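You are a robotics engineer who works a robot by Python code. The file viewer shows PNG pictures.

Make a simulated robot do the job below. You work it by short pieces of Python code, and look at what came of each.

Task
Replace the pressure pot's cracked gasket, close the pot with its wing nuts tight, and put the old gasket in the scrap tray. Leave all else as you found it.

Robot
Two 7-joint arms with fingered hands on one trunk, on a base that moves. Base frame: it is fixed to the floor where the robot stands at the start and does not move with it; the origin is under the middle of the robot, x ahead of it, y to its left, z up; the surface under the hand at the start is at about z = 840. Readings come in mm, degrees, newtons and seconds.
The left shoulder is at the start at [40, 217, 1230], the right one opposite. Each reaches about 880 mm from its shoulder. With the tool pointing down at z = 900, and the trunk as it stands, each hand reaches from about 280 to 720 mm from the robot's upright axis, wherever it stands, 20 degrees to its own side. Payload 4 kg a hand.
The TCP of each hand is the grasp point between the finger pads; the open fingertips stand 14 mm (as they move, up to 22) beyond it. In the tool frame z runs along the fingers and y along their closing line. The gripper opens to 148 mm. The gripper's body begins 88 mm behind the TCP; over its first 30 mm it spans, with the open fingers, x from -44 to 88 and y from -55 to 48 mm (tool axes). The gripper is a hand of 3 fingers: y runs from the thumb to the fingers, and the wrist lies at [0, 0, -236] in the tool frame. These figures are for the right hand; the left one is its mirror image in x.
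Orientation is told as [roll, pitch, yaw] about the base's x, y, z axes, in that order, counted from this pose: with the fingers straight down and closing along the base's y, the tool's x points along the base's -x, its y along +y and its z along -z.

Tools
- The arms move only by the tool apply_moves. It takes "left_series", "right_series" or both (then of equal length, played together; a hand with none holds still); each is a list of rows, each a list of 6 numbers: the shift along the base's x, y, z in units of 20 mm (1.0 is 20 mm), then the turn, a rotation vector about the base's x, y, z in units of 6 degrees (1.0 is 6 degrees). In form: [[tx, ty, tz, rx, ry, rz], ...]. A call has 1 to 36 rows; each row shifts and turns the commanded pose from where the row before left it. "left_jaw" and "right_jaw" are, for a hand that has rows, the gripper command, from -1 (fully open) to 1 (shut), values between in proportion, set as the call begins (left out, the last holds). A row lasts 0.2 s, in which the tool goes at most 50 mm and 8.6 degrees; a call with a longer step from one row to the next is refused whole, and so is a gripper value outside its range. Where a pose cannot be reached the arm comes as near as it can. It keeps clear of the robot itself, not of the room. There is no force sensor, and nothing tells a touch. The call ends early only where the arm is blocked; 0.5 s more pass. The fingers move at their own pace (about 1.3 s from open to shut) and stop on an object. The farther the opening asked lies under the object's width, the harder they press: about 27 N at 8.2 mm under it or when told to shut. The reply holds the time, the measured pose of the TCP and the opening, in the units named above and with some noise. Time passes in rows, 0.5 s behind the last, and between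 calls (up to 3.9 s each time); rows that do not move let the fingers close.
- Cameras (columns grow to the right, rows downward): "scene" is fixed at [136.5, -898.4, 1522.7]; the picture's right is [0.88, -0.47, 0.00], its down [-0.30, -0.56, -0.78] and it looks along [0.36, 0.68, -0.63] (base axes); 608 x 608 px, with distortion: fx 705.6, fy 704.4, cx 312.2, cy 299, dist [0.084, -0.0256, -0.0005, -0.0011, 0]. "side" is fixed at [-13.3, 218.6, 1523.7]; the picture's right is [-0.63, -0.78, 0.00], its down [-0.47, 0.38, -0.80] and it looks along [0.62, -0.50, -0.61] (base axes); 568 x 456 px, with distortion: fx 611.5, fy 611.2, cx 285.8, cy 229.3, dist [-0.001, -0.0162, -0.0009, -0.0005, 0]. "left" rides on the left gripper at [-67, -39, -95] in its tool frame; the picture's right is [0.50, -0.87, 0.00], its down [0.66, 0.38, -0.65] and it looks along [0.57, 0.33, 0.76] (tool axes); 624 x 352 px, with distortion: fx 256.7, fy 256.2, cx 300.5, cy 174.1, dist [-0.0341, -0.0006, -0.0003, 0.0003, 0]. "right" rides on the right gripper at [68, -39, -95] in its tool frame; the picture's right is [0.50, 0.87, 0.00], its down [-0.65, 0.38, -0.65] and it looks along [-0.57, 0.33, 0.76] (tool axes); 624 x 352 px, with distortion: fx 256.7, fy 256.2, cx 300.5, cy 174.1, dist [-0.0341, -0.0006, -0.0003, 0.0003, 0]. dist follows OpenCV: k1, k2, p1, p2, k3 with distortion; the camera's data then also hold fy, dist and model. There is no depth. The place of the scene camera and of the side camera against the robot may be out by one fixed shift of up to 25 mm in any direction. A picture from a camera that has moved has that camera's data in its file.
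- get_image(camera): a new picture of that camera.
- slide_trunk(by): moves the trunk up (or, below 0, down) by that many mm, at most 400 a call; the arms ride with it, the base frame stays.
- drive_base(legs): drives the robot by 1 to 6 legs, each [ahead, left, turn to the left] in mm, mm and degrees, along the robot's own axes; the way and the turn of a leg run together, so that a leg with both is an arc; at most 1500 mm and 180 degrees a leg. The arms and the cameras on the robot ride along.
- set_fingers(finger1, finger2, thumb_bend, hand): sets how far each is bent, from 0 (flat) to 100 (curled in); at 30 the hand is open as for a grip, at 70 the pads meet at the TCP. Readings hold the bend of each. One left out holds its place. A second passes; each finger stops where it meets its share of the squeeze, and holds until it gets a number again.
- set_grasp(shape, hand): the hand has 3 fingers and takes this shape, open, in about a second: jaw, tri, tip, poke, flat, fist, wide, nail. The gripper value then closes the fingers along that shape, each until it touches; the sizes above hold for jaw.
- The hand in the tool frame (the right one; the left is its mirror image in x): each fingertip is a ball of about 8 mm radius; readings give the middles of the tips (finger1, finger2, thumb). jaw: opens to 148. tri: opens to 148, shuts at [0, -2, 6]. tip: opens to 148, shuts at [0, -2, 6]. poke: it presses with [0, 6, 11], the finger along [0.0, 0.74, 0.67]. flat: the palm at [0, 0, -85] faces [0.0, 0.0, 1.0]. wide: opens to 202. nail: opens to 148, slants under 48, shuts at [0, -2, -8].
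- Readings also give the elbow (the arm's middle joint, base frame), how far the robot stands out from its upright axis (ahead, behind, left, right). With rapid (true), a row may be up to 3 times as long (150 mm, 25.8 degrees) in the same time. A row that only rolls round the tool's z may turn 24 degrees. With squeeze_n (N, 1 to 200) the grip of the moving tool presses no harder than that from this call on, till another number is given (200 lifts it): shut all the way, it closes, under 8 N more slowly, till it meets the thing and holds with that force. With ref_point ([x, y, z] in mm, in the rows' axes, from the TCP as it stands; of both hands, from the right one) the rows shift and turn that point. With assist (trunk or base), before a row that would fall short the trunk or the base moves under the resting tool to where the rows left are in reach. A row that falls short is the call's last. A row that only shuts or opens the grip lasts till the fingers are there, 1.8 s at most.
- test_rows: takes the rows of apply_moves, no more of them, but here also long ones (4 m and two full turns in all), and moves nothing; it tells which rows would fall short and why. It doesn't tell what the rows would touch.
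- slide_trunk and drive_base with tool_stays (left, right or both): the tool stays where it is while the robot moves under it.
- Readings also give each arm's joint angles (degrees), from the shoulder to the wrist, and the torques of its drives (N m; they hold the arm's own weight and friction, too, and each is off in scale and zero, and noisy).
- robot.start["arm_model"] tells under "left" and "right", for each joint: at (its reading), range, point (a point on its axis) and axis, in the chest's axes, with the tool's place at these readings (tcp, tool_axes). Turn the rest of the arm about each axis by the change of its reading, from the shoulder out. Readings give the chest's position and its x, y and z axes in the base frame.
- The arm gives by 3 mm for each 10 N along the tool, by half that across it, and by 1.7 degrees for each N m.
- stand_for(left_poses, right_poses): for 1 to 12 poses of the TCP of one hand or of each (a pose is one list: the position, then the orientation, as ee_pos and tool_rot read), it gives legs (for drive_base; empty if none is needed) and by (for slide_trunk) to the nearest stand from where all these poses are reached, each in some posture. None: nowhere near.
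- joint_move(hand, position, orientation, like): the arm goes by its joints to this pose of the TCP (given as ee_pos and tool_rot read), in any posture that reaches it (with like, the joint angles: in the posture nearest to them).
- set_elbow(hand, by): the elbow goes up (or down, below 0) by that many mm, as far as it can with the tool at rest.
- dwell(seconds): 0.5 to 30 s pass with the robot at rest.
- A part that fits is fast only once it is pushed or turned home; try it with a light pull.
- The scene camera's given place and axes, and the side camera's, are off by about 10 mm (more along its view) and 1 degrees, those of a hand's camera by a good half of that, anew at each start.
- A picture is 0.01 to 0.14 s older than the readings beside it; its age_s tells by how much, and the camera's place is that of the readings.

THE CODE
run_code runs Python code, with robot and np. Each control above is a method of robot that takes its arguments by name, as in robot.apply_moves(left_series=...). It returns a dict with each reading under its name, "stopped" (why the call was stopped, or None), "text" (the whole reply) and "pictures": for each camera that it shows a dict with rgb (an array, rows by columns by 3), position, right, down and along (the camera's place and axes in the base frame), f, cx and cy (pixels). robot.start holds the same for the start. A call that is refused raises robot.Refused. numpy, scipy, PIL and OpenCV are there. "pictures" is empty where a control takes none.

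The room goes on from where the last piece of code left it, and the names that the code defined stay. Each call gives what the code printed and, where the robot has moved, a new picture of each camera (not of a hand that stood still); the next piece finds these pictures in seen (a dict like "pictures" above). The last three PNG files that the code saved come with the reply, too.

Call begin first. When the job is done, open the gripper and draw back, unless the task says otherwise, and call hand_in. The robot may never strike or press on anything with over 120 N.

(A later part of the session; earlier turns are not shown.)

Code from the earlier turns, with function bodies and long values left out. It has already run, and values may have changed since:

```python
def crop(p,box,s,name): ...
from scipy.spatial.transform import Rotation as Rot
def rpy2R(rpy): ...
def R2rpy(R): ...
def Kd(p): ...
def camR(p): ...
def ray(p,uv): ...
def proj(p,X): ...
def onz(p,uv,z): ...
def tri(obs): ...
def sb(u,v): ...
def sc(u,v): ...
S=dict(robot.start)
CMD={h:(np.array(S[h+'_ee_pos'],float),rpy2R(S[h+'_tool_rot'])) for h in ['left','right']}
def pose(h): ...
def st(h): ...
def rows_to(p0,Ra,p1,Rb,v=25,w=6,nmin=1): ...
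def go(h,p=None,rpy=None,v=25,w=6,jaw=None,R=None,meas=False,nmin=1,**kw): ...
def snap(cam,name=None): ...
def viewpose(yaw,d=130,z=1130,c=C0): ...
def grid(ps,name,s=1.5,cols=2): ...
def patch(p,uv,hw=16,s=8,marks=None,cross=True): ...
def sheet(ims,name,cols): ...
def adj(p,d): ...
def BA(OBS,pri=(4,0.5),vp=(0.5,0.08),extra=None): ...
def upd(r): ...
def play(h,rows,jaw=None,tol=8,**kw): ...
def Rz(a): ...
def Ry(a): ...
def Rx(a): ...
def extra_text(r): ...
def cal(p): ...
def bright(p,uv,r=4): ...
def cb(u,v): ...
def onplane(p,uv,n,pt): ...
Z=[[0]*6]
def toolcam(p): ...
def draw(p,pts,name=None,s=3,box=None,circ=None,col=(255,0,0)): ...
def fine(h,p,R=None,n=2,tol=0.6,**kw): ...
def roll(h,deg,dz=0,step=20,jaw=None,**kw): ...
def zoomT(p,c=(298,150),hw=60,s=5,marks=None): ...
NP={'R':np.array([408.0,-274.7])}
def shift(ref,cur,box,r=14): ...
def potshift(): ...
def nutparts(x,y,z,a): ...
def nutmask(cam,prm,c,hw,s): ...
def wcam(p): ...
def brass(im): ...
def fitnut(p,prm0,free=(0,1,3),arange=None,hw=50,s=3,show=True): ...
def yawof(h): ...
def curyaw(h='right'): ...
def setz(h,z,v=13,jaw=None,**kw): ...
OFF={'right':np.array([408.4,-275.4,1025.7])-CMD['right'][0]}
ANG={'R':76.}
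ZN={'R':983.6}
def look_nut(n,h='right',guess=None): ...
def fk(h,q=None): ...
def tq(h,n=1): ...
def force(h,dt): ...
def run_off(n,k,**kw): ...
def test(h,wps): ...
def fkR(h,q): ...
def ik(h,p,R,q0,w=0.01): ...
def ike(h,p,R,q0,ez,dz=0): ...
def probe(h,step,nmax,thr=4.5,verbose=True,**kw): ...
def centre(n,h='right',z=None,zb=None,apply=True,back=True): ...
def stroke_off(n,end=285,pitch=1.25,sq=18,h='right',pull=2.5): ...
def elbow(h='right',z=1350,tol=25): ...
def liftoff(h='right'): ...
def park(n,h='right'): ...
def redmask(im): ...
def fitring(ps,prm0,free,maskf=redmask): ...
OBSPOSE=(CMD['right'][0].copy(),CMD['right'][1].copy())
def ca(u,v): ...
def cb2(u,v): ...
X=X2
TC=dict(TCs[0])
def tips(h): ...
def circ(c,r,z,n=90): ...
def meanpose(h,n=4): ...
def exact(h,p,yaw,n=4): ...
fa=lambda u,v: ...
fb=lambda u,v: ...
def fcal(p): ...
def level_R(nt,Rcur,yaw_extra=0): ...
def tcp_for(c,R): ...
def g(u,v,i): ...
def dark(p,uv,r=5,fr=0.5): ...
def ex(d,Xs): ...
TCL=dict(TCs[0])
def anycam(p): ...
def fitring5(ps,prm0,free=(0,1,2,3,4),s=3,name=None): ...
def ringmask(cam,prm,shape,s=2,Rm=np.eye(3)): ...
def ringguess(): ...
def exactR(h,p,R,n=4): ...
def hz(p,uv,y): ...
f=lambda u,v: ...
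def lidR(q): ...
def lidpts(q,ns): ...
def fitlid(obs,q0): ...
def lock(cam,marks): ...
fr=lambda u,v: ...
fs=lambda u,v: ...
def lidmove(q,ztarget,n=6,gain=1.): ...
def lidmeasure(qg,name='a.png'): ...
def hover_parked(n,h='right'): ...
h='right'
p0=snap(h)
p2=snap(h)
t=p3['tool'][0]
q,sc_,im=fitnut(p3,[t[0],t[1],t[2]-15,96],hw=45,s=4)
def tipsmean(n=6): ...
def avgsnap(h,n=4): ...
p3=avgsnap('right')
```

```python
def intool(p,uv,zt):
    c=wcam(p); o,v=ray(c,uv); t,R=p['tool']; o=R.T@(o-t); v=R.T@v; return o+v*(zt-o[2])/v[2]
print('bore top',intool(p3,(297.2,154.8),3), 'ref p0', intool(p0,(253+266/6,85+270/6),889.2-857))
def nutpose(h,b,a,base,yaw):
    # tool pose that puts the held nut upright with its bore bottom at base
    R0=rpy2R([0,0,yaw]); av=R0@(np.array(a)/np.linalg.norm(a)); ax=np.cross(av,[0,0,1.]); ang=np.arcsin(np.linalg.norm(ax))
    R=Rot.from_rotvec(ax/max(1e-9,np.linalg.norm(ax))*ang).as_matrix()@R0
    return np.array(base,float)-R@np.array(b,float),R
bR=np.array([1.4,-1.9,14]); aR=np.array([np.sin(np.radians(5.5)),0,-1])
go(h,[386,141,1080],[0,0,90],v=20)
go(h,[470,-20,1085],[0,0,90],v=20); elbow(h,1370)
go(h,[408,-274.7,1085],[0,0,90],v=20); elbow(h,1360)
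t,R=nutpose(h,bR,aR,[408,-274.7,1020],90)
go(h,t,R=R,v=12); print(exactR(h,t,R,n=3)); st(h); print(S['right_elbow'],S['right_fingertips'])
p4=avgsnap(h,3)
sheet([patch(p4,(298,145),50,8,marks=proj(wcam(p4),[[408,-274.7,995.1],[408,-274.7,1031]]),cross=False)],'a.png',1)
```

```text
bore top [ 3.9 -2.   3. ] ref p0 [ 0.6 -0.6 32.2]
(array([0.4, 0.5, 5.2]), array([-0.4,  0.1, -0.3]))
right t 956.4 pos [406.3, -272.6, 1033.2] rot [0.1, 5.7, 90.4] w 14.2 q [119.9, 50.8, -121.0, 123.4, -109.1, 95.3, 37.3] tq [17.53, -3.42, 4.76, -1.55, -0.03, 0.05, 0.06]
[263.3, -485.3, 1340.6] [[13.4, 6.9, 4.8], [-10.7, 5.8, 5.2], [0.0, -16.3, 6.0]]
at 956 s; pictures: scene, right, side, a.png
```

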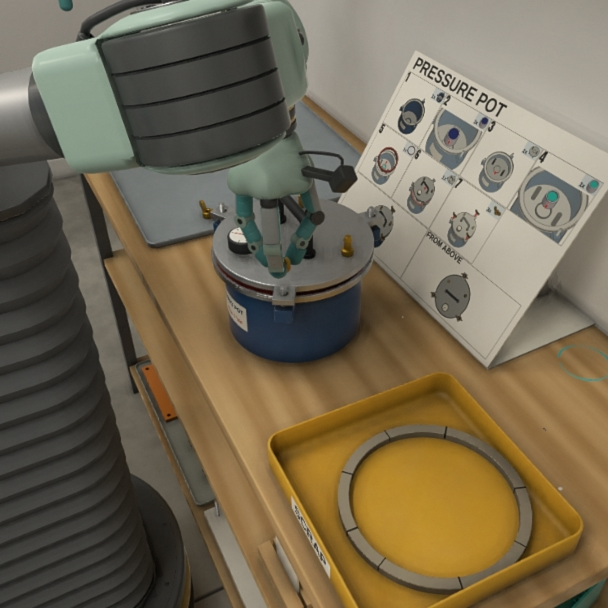

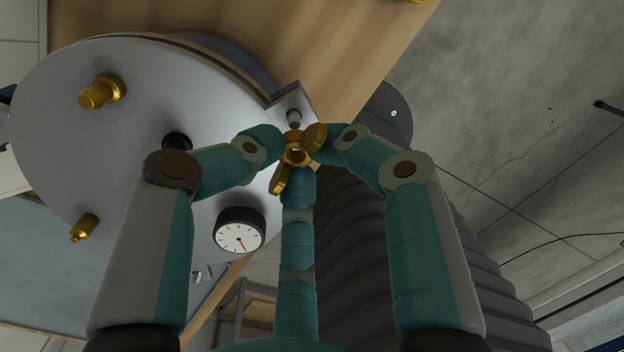

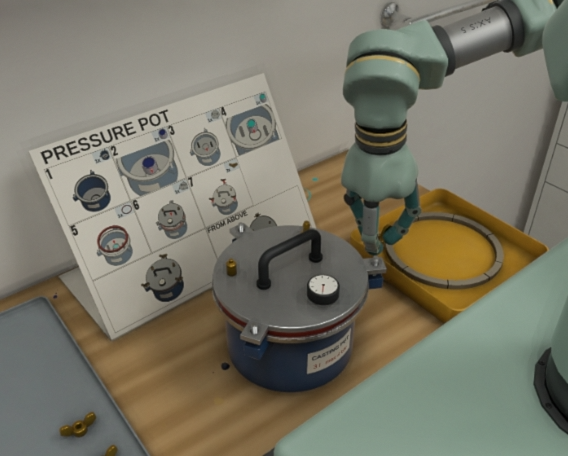

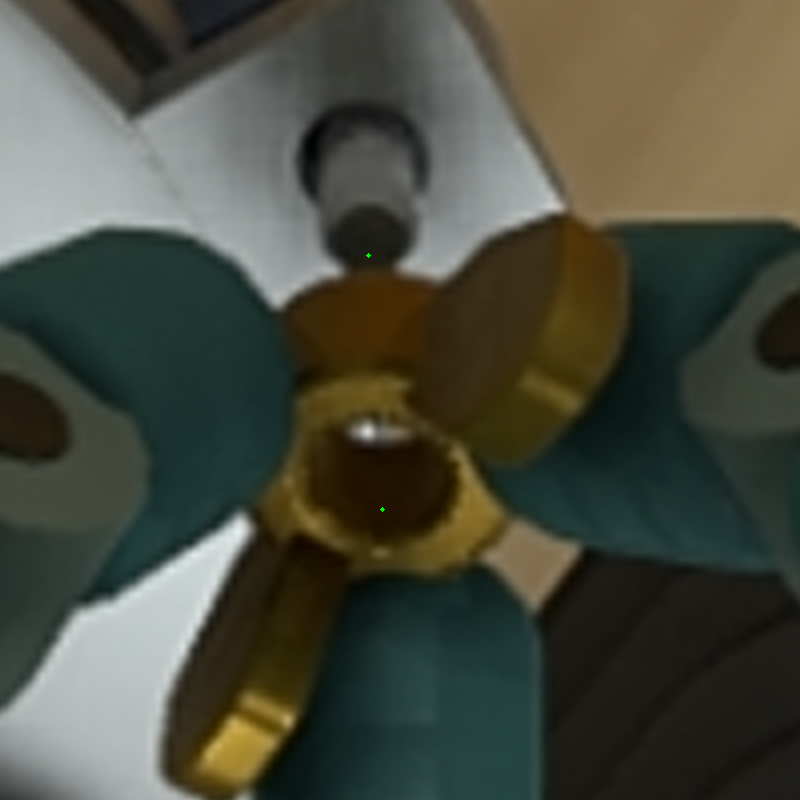

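```python
t,R=nutpose(h,bR,aR,[408,-274.7,1000],90)
play(h,[[0,0,-0.25,0,0,0]]*4+[[0]*6]); print(exactR(h,t,R,n=3)); st(h)
p5=snap(h)
o=probe(h,-1.0,16,thr=3.5)
p6=snap(h); st(h); print(S['right_fingertips'])
sheet([patch(p5,(298,155),45,6,cross=False),patch(p6,(298,155),45,6,cross=False)],'a.png',2)
```

```text
(array([ 0.5, -0.7, -1.5]), array([ 0.2, -0.1, -0.4]))
right t 960.5 pos [406.1, -273.6, 1013.3] rot [0.3, 5.7, 89.9] w 14.5 q [117.0, 50.9, -121.4, 123.5, -111.2, 93.4, 39.5] tq [16.68, -3.29, 4.84, -1.45, -0.09, -0.01, 0.06]
[[1015.5 1012.8   -0.2   -0.4    0.5]
 [1014.5 1012.1   -0.    -0.3    0.1]
 [1013.5 1010.5   -0.7    0.2    1.6]
 [1012.5 1008.    -3.5   -0.6    1.1]
 [1011.5 1007.9   -3.8   -0.2    2. ]
 [1010.5 1007.6   -3.9    0.3    2. ]
 [1009.5 1004.5   -1.8   -0.3    1.2]
 [1008.5 1004.3   -2.9    0.4    1.9]
 [1007.5 1003.9   -3.5    0.5    1.9]
 [1006.5 1003.3   -4.7    0.8    1.7]
 [1005.5 1001.6   -5.    -0.9    3.1]
 [1004.5 1001.6   -3.6    0.3    3.3]
 [1003.5 1001.4   -4.7   -1.4    6.6]]
right t 973.0 pos [406.4, -273.5, 1001.4] rot [0.2, 5.7, 89.7] w 14.3 q [116.0, 50.4, -122.8, 123.3, -111.8, 91.1, 40.8] tq [15.54, -3.39, 4.51, -2.4, -0.89, -0.94, 0.01]
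[[12.8, 7.8, 5.8], [-9.7, 7.0, 6.2], [-0.7, -14.8, 6.3]]
at 973 s; pictures: scene, right, side, a.png
```

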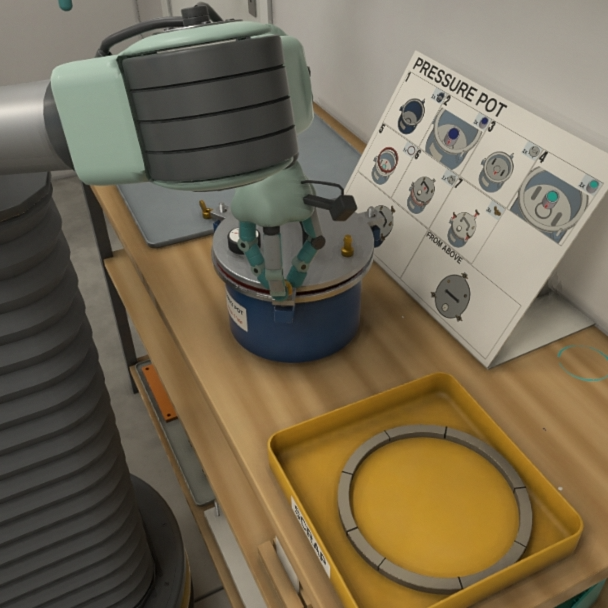

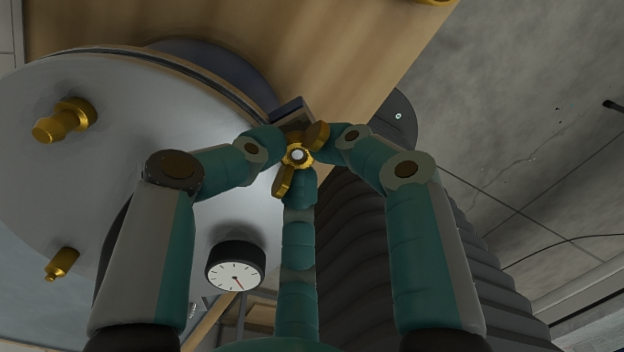

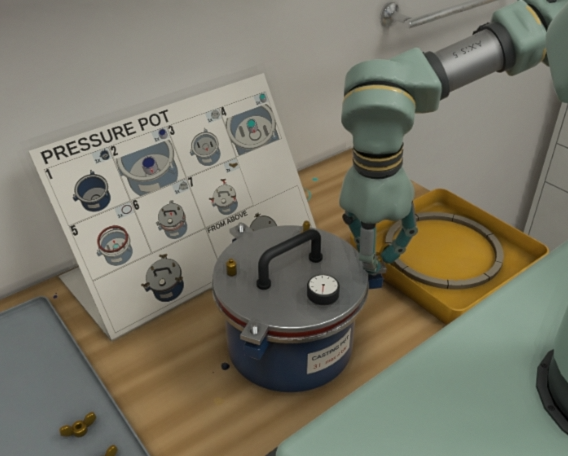

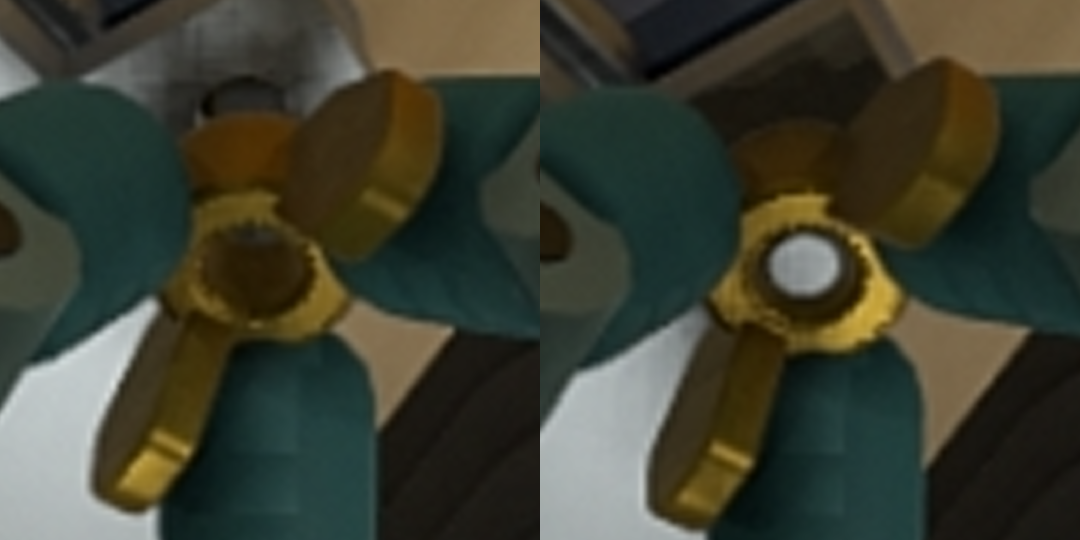

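```python
play(h,[[0,0,1.0/20,0,0,0]])
play(h,Z,jaw=0.6); p7=snap(h)
play(h,[[0,0,0.15,0,0,0]]); play(h,Z,jaw=0.4)
play(h,[[0,0,0.4,0,0,0]]*3)
go(h,[408,-274.7,1032],[0,0,90],v=10); exact(h,[408,-274.7,1028],90,n=3); st(h)
ZN['R']=986.75
off,ang,dzz,ims=centre('R')
print(meanpose(h,3))
sheet([patch(p7,(298,155),45,4,cross=False)]+ims,'a.png',3); potshift()
```

```text
right t 981.2 pos [408.1, -274.9, 1027.9] rot [-0.3, -0.2, 89.8] w 44.6 q [118.6, 55.4, -120.0, 122.7, -106.9, 91.1, 35.0] tq [15.71, -2.98, 5.04, -0.99, -0.04, -0.16, 0.04]
  view [ 408.1 -275.1  986.8   88. ] 0.3444069117065087 [ 408.1 -274.9 1027.9]
  view [ 407.5 -277.   986.8   84.6] 0.5883091489117159 [ 407.4 -275.1 1027.6]
offset [ 0. -1.] height error 1.2 ang 87.99042579504733
[ 406.1 -275.  1026.6    0.1   -0.2   90.1]
pot px: side label [0.1 0.1 1. ] side lugL [ 0.4 -0.4  0.9] scene label [-0.1  0.1  1. ]
at 988 s; pictures: scene, right, side, a.png
```

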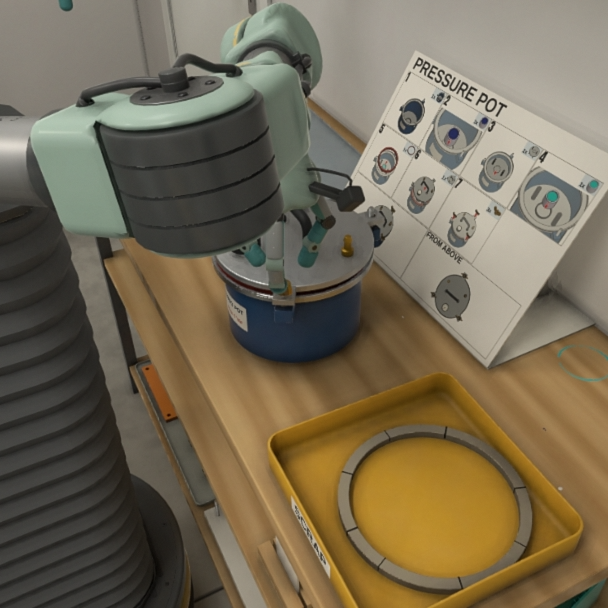

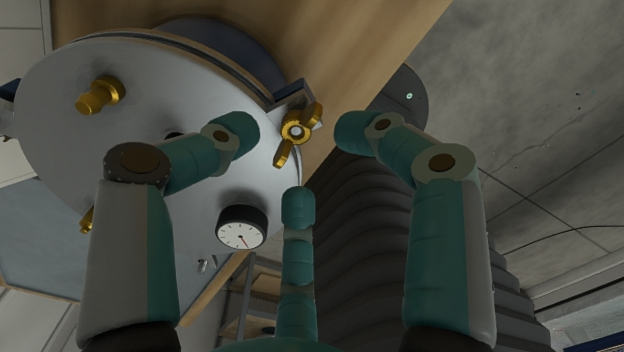

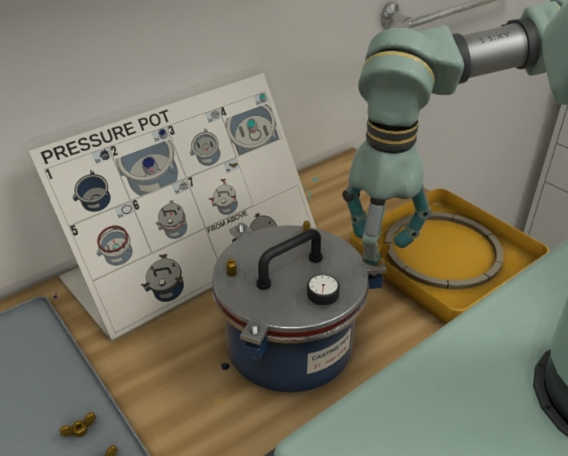

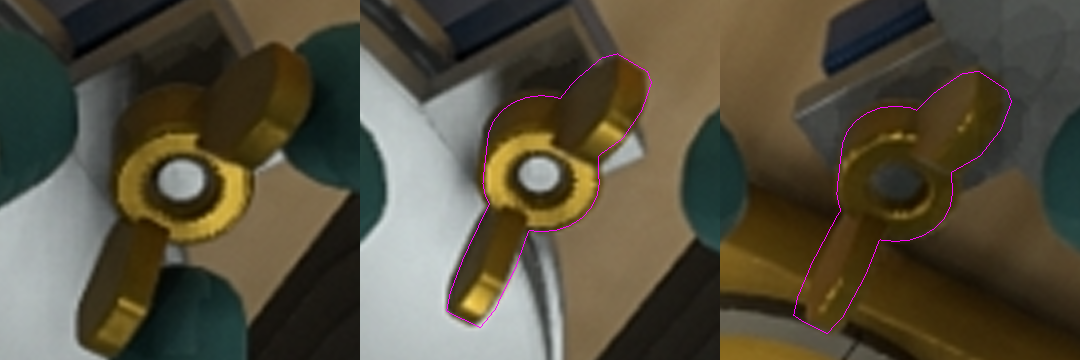

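```python
LIM={'R':(-25,285),'L':(-8,310),'F':(-45,262)}
NP['R']=np.array([408,-275.2]); ANG['R']=88.; ON={'R':0.,'L':0.,'F':0.}
def j7(): return S['right_joint torques'][6]
def recentre(n,h='right',k=2):
    m=meanpose(h,k); e=NP[n]-m[:2]; OFF[h][2]=m[2]-CMD[h][0][2]
    if np.linalg.norm(e)>0.6: play(h,[[e[0]/20,e[1]/20,0,0,0,0]])
    return e
def grip_on(n,sq=18,h='right',lo=None):
    hi=LIM[n][1]; a=hi-((hi-ANG[n])%180)
    d=a-curyaw(h)
    if abs(d)>1: roll(h,d,step=24)
    e=recentre(n)
    zg=max(998.8,ZN[n]+13.5); setz(h,zg)
    play(h,Z,jaw=1,squeeze_n=sq)
    return a,zg,e
def release_look(n,a,end,h='right',pitch=1.25):
    play(h,Z,jaw=0.4); setz(h,1028)
    y=curyaw(h)
    # look from a yaw with a clean background
    roll(h,100-y,step=24) if abs(100-y)>5 else None
    upd(robot.dwell(seconds=.5))
    q,q2,sc_,im,p=look_nut(n,h,guess=end+10)
    ON[n]+=a-q[3]; ANG[n]=q[3]; ZN[n]=max(983,986.75-pitch*ON[n]/360)
    print(n,'on %.0f'%ON[n],'fit',q,'z %.1f'%q2[2],'sc %.2f'%sc_,S[h+'_ee_pos'],'elbow',S[h+'_elbow'][2])
    return im
def stroke_on(n,end=None,sq=18,press=0.8,pull=2.5,h='right',pitch=1.25,seg=48,stop=0.12):
    end=LIM[n][0] if end is None else end
    a,zg,e=grip_on(n,sq); w=S[h+'_grip_width']; t0=tq(h,2); z0=S[h+'_ee_pos'][2]
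    if press: play(h,[[0,0,-press/20,0,0,0]])
    y=a; log=[]; zc=zg
    while y>end+0.5:
        d=min(seg,y-end); dz=-pitch*d/360
        if zc+dz<998.8: dz=0
        zc+=dz; roll(h,-d,dz=dz,step=12); y-=d
        F=force(h,tq(h)-t0); log.append((y,(j7()-t0[6])*100,F[2],S[h+'_grip_width'],S[h+'_ee_pos'][2]))
        if abs(j7()-t0[6])>stop: print('torque rises'); break
    print('start',a,'w',w,'z',z0,'e',e); print(np.array(log).T)
    pe=snap(h)
    if press: play(h,[[0,0,press/20,0,0,0]])
    if pull:
        t1=tq(h,2); z1=S[h+'_ee_pos'][2]; play(h,[[0,0,pull/20,0,0,0],[0]*6]); Fz=force(h,tq(h,2)-t1)[2]; print('pull Fz %.1f dz %.1f'%(Fz,S[h+'_ee_pos'][2]-z1)); pe2=snap(h)
        play(h,[[0,0,-pull/20,0,0,0]])
    else: pe2=pe
    im=release_look(n,a,y)
    return [patch(pe,(298,160),45,4,cross=False),patch(pe2,(298,160),45,4,cross=False),im]
elbow(h,1350)
ims=stroke_on('R',pull=3); sheet(ims,'a.png',3); potshift()
```

```text
start 268.0 w 16.2 z 1002.2 e [0.4 1. ]
[[ 220.   172.   124.    76.    28.   -20.   -25. ]
 [   4.5    4.5    5.5    4.5    3.5    3.5    4.5]
 [   0.     0.9    2.7    3.1    2.    -1.3   -1.9]
 [  16.6   16.6   16.6   16.6   16.8   16.8   16.8]
 [ 999.9 1000.7  999.7  999.3 1000.3 1000.4 1000.6]]
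pull Fz -7.9 dz 0.0
R on 292 fit [ 407.7 -274.1  986.8  -23.9] z 988.8 sc 0.41 [407.0, -272.9, 1030.6] elbow 1293.9
pot px: side label [0.1 0.2 1. ] side lugL [ 0.3 -0.4  0.9] scene label [-0.1  0.1  1. ]
at 1012 s; pictures: scene, right, side, a.png
```

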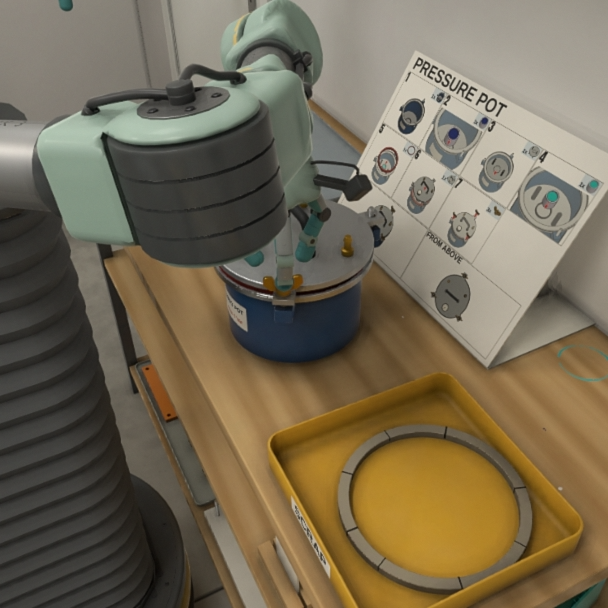

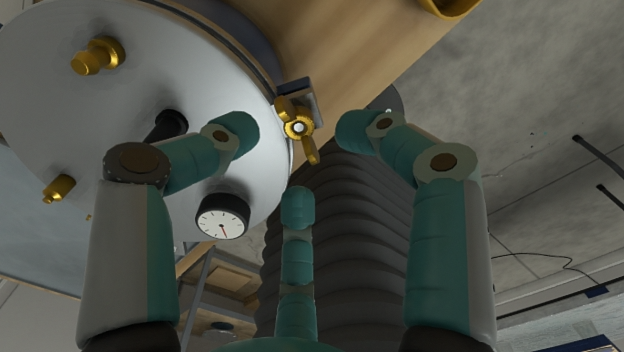

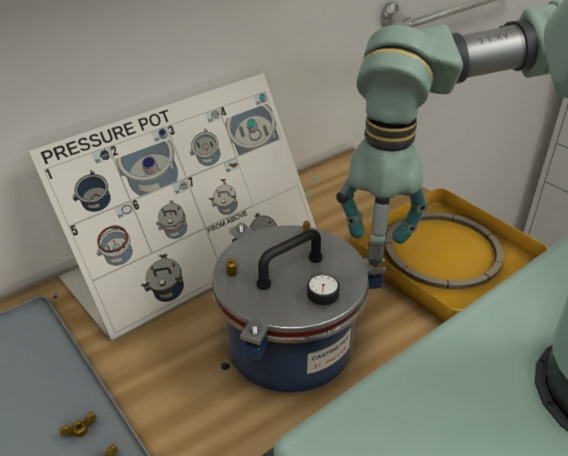

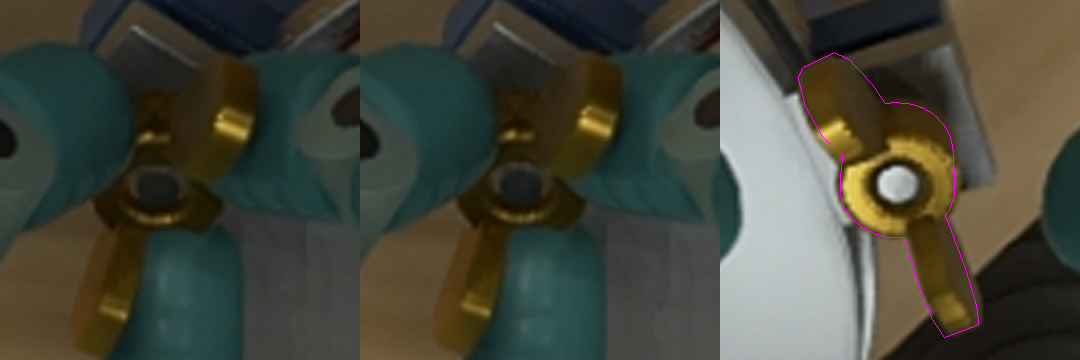

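```python
ims=[]
for i in range(3):
    elbow(h,1350); ims+=stroke_on('R',pull=0,press=0,seg=64)[1:]
sheet(ims,'a.png',3); potshift()
```

```text
start 156.08210851463173 w 18.3 z 997.7 e [0.4 0.2]
[[ 92.1  28.1 -25. ]
 [  2.   -1.    3. ]
 [  0.7  -1.1  -1. ]
 [ 17.7  17.8  18.5]
 [997.3 997.4 998.2]]
R on 470 fit [ 407.7 -275.2  985.7  -22.3] z 985.8 sc 0.43 [407.1, -274.2, 1027.7] elbow 1317.0
start 157.70888915220178 w 13.1 z 1000.7 e [ 1.1 -0.1]
[[ 93.7  29.7 -25. ]
 [  6.    4.    4. ]
 [ -2.1  -4.1  -4.6]
 [ 12.5  12.6  12.6]
 [999.  998.7 999.2]]
R on 656 fit [ 408.6 -275.1  985.1  -28.5] z 985.0 sc 0.40 [409.7, -274.8, 1028.4] elbow 1319.8
start 151.51382491204703 w 12.9 z 998.7 e [-0.6 -0.5]
[[ 87.5  23.5 -25. ]
 [  7.    4.    6. ]
 [ -5.5  -6.4  -7.9]
 [ 12.9  13.4  13.7]
 [998.5 998.4 997.9]]
R on 840 fit [ 408.  -275.4  984.5  -32. ] z 983.9 sc 0.34 [407.6, -275.6, 1028.0] elbow 1316.4
pot px: side label [0.1 0.1 1. ] side lugL [ 0.3 -0.4  0.9] scene label [-0.1  0.1  1. ]
at 1060 s; pictures: scene, side, a.png
```

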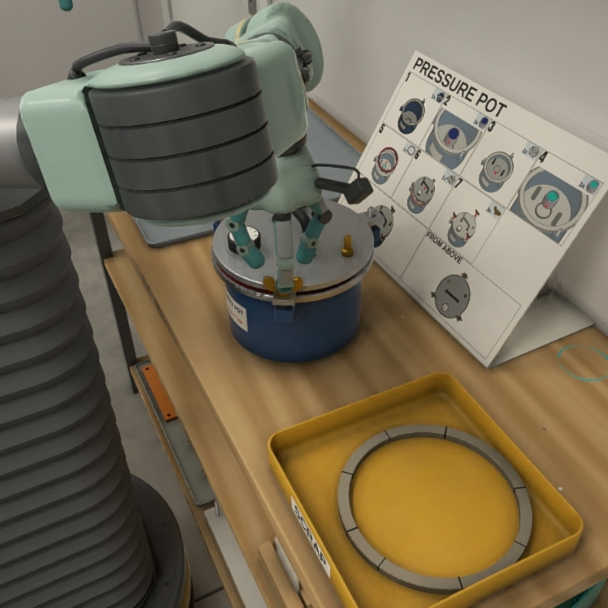

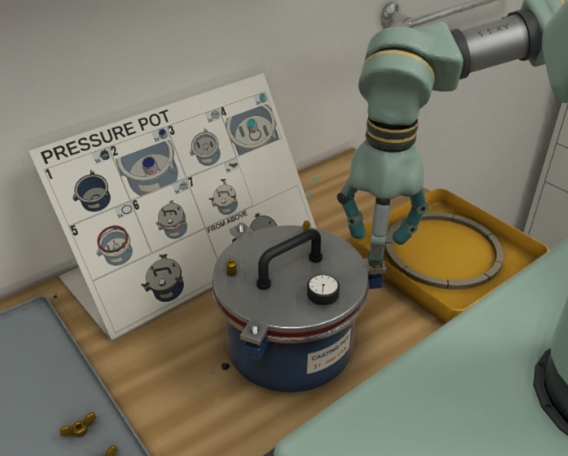

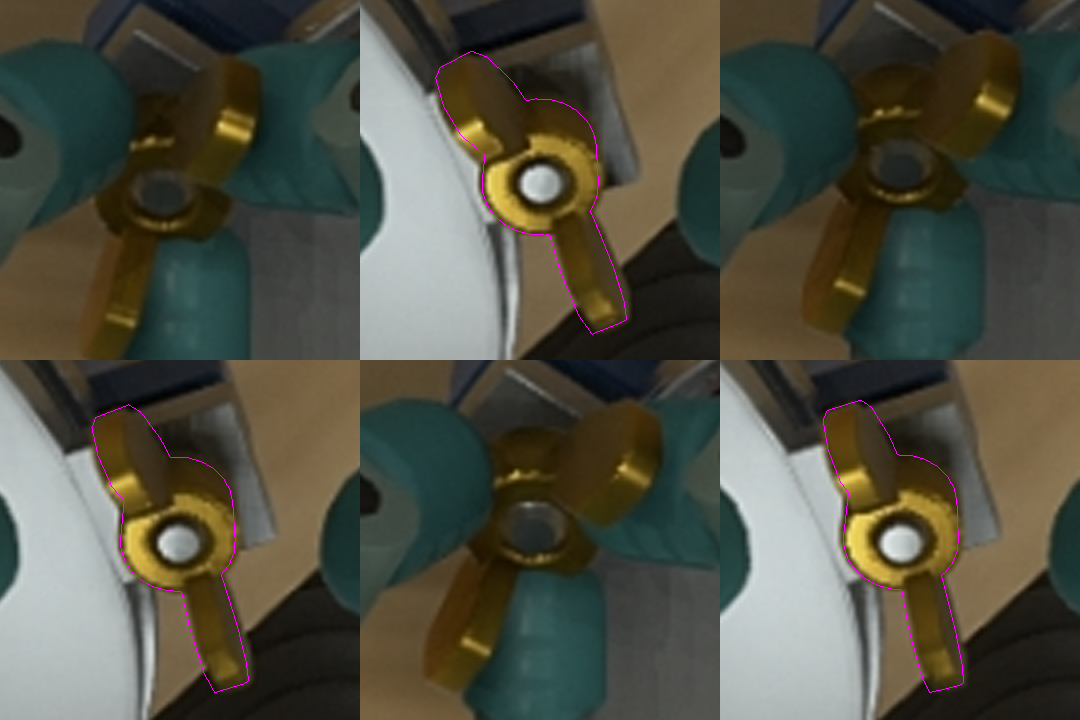

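```python
go(h,[408,-275,1085],[0,0,90],v=15)
ims=hover_parked('L'); st(h); print(OFF)
sheet(ims,'a.png',3)
```

```text
[391.3, -113.7, 1244.9]
  view [453.  138.5 843.5 100.2] 0.4908700917391248 [453.1 135.8 887.3]
  view [454.6 136.7 843.5 100.5] 0.3659381250154593 [452.6 136.  887.8]
offset [0.9 1.7] height error 2.4 ang 100.16112067929741
left over [ 0.  -0.9] 0.8943226122555927
right t 1079.0 pos [453.2, 138.4, 887.4] rot [0.1, 0.2, 100.5] w 44.7 q [95.6, -13.2, -119.3, 74.9, -96.1, 73.4, 52.1] tq [22.59, 0.74, 4.48, -2.03, 0.0, -0.06, 0.02]
{'right': array([-1.3,  0.3, -3. ])}
at 1079 s; pictures: scene, right, side, a.png
```

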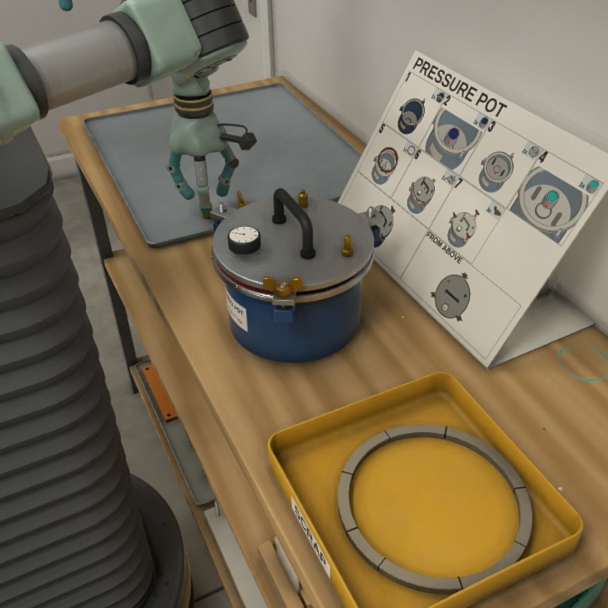

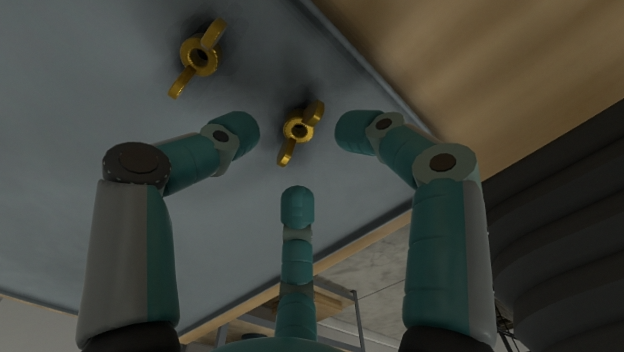

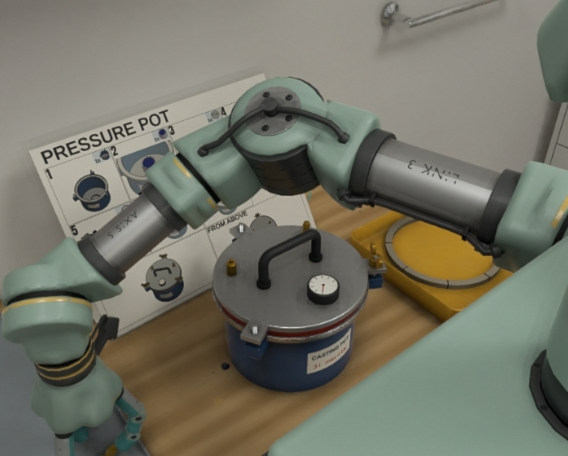

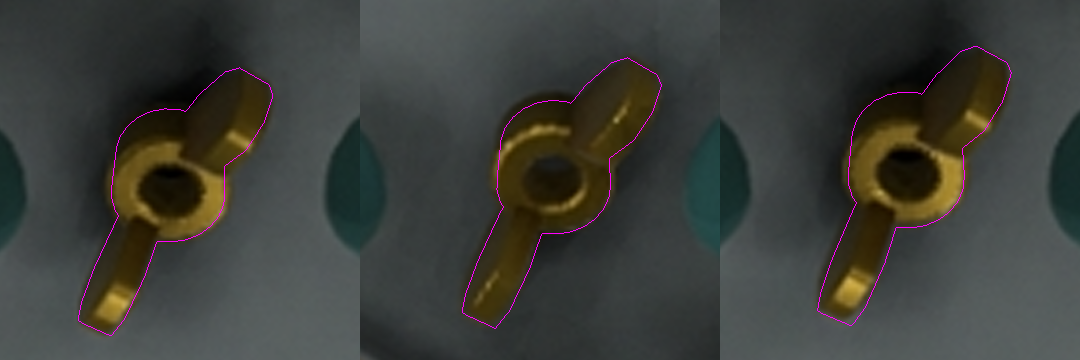

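```python
def pick_parked(sq=11):
    setz(h,864,v=8)
    o=probe(h,-1.0,10,thr=3.0)
    play(h,[[0,0,2.0/20,0,0,0],[0]*6]); st(h)
    pa=snap(h)
    play(h,Z,jaw=0.6,squeeze_n=5)
    play(h,Z,jaw=1,squeeze_n=5); print(S['right_grip_width'],S['right_fingertips'],S['right_ee_pos'])
    play(h,Z,jaw=1,squeeze_n=sq); print(S['right_grip_width'],S['right_fingertips'],S['right_ee_pos'])
    pb=snap(h)
    play(h,[[0,0,0.2,0,0,0]]*3+[[0,0,0.5,0,0,0]]*4+[[0]*6]); st(h); print(tipsmean(1))
    pc=avgsnap(h,3)
    return pa,pb,pc
pa,pb,pc=pick_parked()
sheet([patch(x,(298,158),45,6,cross=False) for x in (pa,pc)],'a.png',2)
```

```text
[[865.  861.6   0.1   0.4  -1.2]
 [864.  861.6  -0.2   0.1   1. ]
 [863.  860.7  -0.1  -0.4   1.2]
 [862.  859.1  -0.1   0.3   0.3]
 [861.  858.9  -0.3  -0.2   3.2]]
right t 1083.8 pos [452.7, 136.6, 859.1] rot [0.2, 0.1, 100.5] w 44.7 q [92.4, -13.7, -120.9, 73.0, -97.4, 71.5, 52.5] tq [23.12, 0.2, 4.08, -1.85, -0.02, 0.06, 0.08]
12.3 [[10.8, 7.5, 5.9], [-13.4, 7.0, 6.0], [0.1, -15.7, 5.8]] [453.9, 138.3, 860.2]
13.5 [[10.8, 7.5, 5.9], [-13.3, 7.3, 6.3], [0.1, -15.7, 5.8]] [453.5, 138.6, 859.8]
right t 1089.0 pos [453.9, 139.2, 913.0] rot [0.1, 0.1, 100.5] w 12.7 q [98.3, -12.5, -117.8, 76.1, -94.9, 75.2, 51.3] tq [23.04, 0.44, 4.44, -2.1, 0.04, 0.03, 0.04]
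(array([[ 10.8,   7.5,   5.9],
       [-13. ,   6.6,   6.1],
       [  0.1, -15.7,   5.8]]), array([-0.8, -1.2]), np.float64(14.503769304240807))
at 1090 s; pictures: scene, right, side, a.png
```

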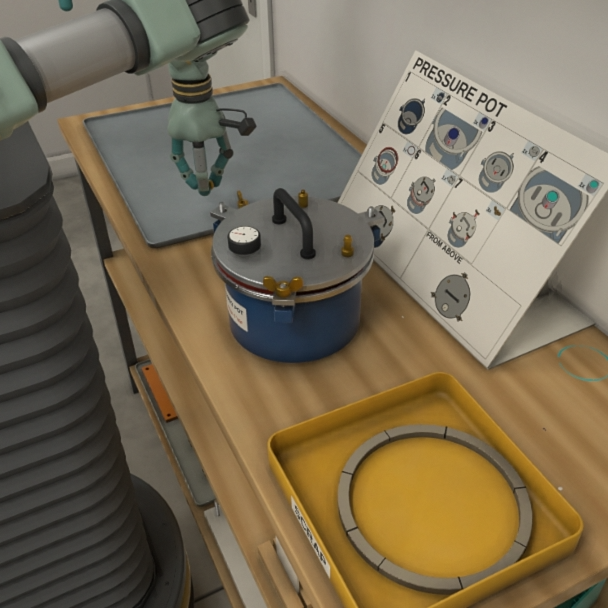

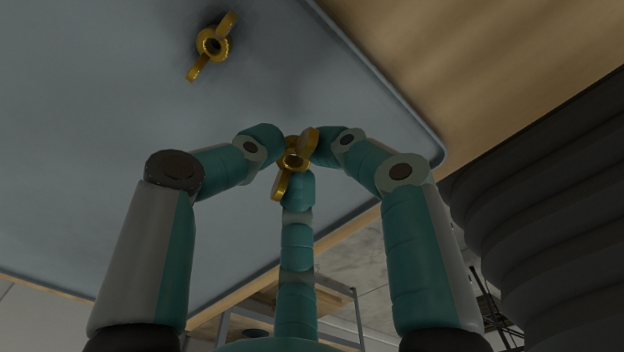

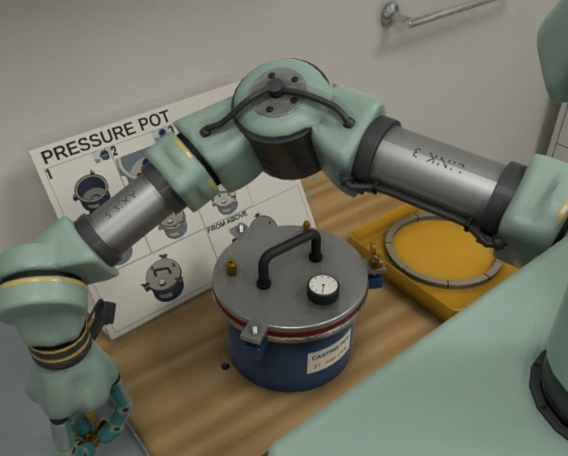

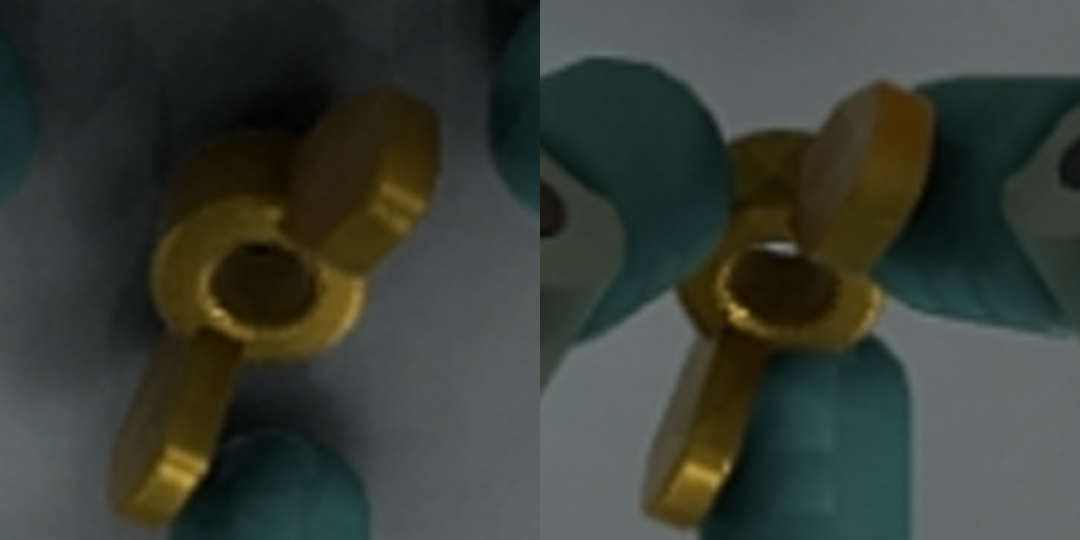

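```python
print('bore top',intool(pc,(293.5,160.8),3))
bL=np.array([-0.9,-1.4,14]); aL=np.array([0.01,0.015,-1])
go(h,[453,138,1080],[0,0,90],v=20)
go(h,[412,-70,1085],[0,0,90],v=20); elbow(h,1370)
t,R=nutpose(h,bL,aL,[412,-70,1020],90)
go(h,t,R=R,v=12); print(exactR(h,t,R,n=3)); st(h); print(S['right_elbow'],S['right_fingertips'])
def aligncheck(n,b,xy):
    p=avgsnap(h,3); m=meanpose(h,3); p['tool']=(m[:3],rpy2R(m[3:])); zb=(m[:3]+p['tool'][1]@b)[2]; print('base',m[:3]+p['tool'][1]@b)
    sheet([patch(p,(298,145),50,8,marks=proj(wcam(p),[[*xy,X[n][2]],[*xy,zb+11]]),cross=False)],'a.png',1); return p
p4=aligncheck('L',bL,(412,-70))
```

```text
bore top [-0.3 -1.8  3. ]
(array([-0.4,  0.4,  2. ]), array([-0.3,  0.1, -0.2]))
right t 1099.5 pos [409.6, -70.8, 1033.7] rot [1.2, 0.8, 90.3] w 12.1 q [110.6, 23.5, -107.9, 115.5, -101.7, 88.8, 60.6] tq [21.33, -0.55, 5.06, -2.25, 0.12, 0.11, 0.03]
[366.9, -336.7, 1346.7] [[10.8, 7.5, 5.9], [-13.0, 6.6, 6.1], [0.0, -15.4, 6.2]]
base [ 410.7  -70.  1019.8]
at 1101 s; pictures: scene, right, side, a.png
```

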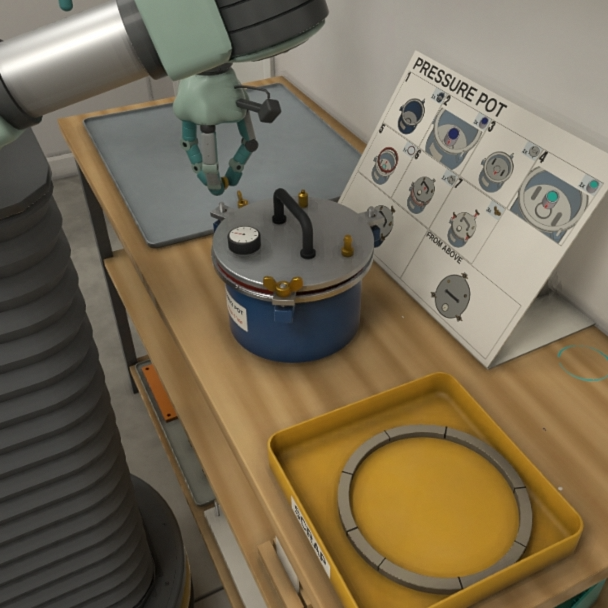

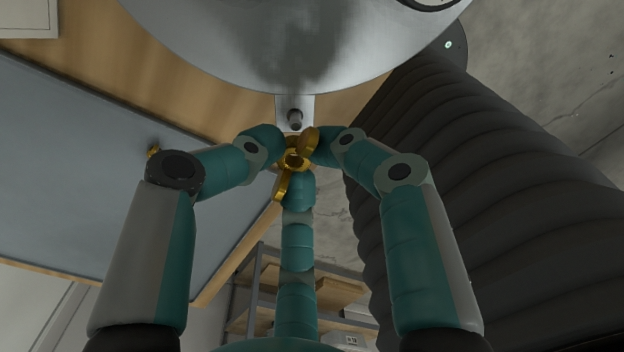

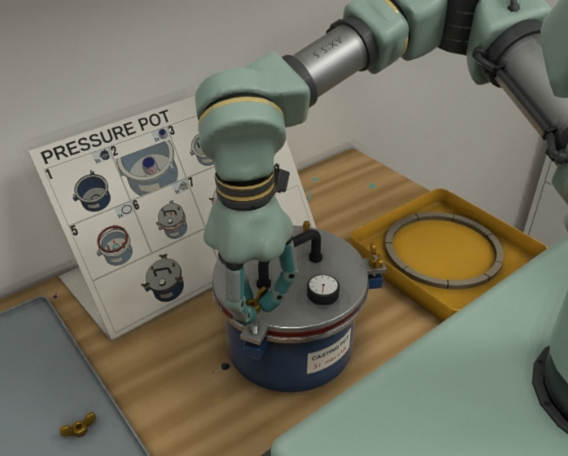

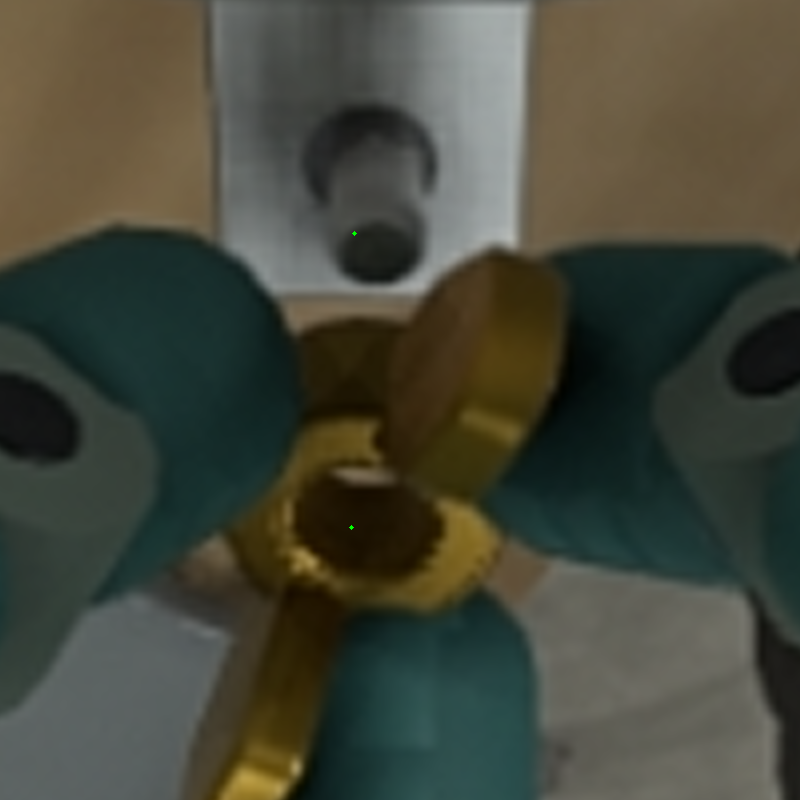

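```python
go(h,CMD[h][0],[0,0,90]); print(exact(h,[410.5,-70.5,1034],90,n=3))
def twoview(n,y2=270):
    out=[]
    for k in range(2):
        if k: roll(h,180,step=24)
        m=meanpose(h,4); p=avgsnap(h,3); p['tool']=(m[:3],rpy2R(m[3:])); out.append(p); print(m)
    roll(h,-180,step=24)
    sheet([patch(p,(298,128),25,10,marks=proj(wcam(p),[[*NP[n],995]]),cross=False) for p in out],'a.png',2); return out
NP['L']=np.array([412,-70.])
tv=twoview('L')
```

```text
(array([-0.1, -0.6, -0.3]), array([ 0.2, -0.2, -0.2]))
[ 410.1  -70.1 1034.1   -0.1   -0.3   90.2]
[ 410.3  -70.4 1033.3   -0.3   -0.4  -90.2]
at 1112 s; pictures: scene, side, a.png
```

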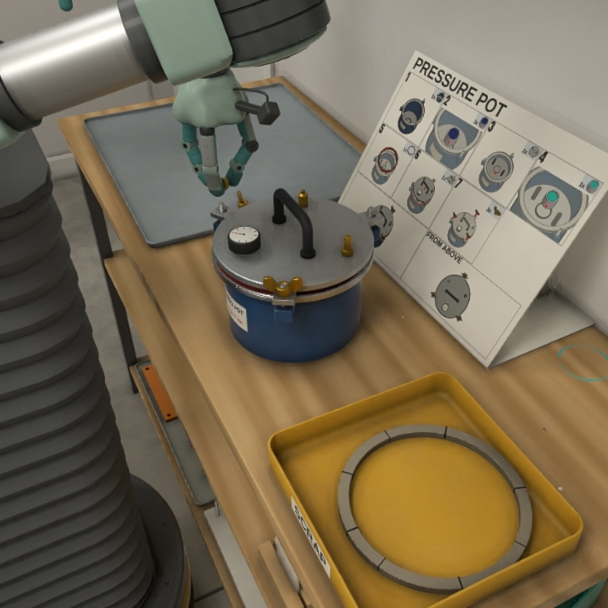

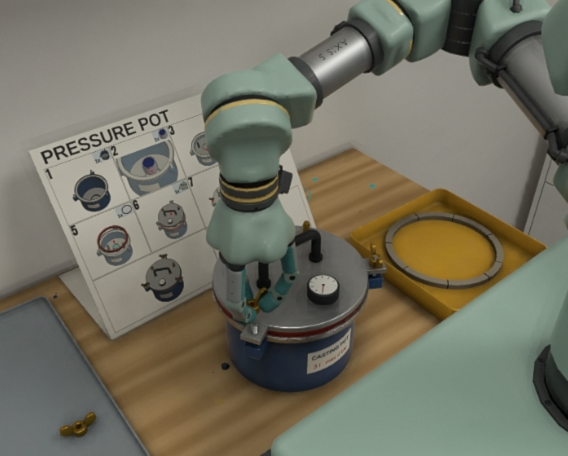

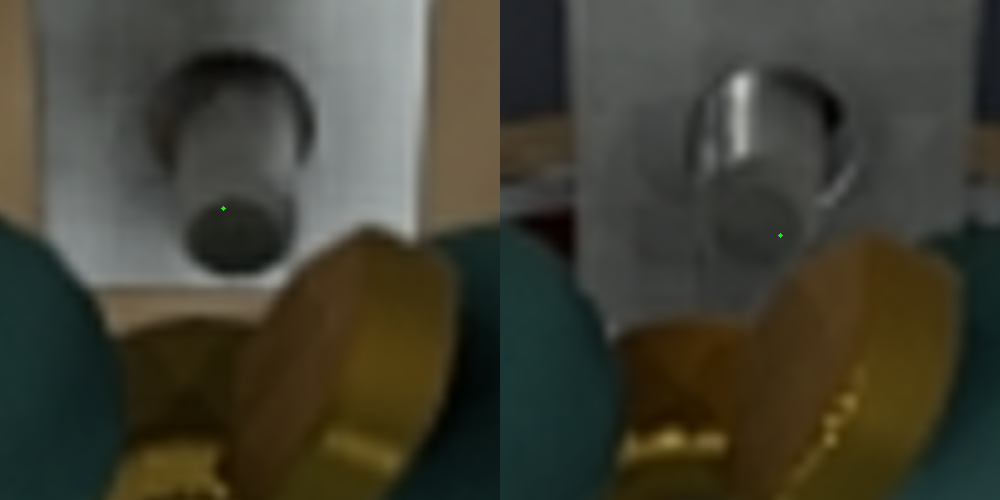

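```python
A=[onz(wcam(p),uv,995) for p,uv in zip(tv,[(296.8,126.5),(298.7,125.2)])]; print(A,np.mean(A,0))
NP['L']=np.mean(A,0)[:2]
def insert(n,b,a,yaw=90):
    t,R=nutpose(h,b,a,[*NP[n],1000],yaw)
    go(h,t+[0,0,3],R=R,v=6); print(exactR(h,t,R,n=3)); print(exactR(h,t,R,n=3)); st(h)
    p5=snap(h)
    o=probe(h,-1.0,16,thr=4)
    p6=snap(h); st(h); print(S['right_fingertips'])
    sheet([patch(p5,(298,155),45,6,cross=False),patch(p6,(298,155),45,6,cross=False)],'a.png',2)
insert('L',bL,aL)
```

```text
[array([410.3, -68.8, 995. ]), array([410.3, -69.9, 995. ])] [410.3 -69.4 995. ]
(array([-1.7,  1.9,  0.5]), array([ 0. , -0.1,  0. ]))
(array([-0.4, -0.6, -1.6]), array([ 0. , -0.1,  0. ]))
right t 1118.4 pos [406.5, -68.9, 1013.7] rot [1.0, 0.6, 90.0] w 13.6 q [107.7, 23.3, -108.6, 116.6, -104.9, 87.4, 63.4] tq [21.24, -0.07, 4.83, -1.63, 0.03, 0.03, 0.04]
[[1014.  1010.8    0.    -0.3    0.7]
 [1013.  1010.1    0.1   -0.1    1.8]
 [1012.  1010.     0.    -0.6    3.2]
 [1011.  1009.8    0.    -2.     5.8]]
right t 1121.5 pos [406.6, -69.7, 1009.8] rot [0.9, 0.6, 90.0] w 13.5 q [107.4, 23.2, -108.7, 116.7, -105.2, 87.2, 63.8] tq [18.32, -0.99, 4.16, -1.31, 0.02, -0.3, 0.08]
[[11.6, 5.9, 6.3], [-13.0, 6.6, 6.1], [-0.1, -15.9, 5.9]]
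at 1122 s; pictures: scene, right, side, a.png
```

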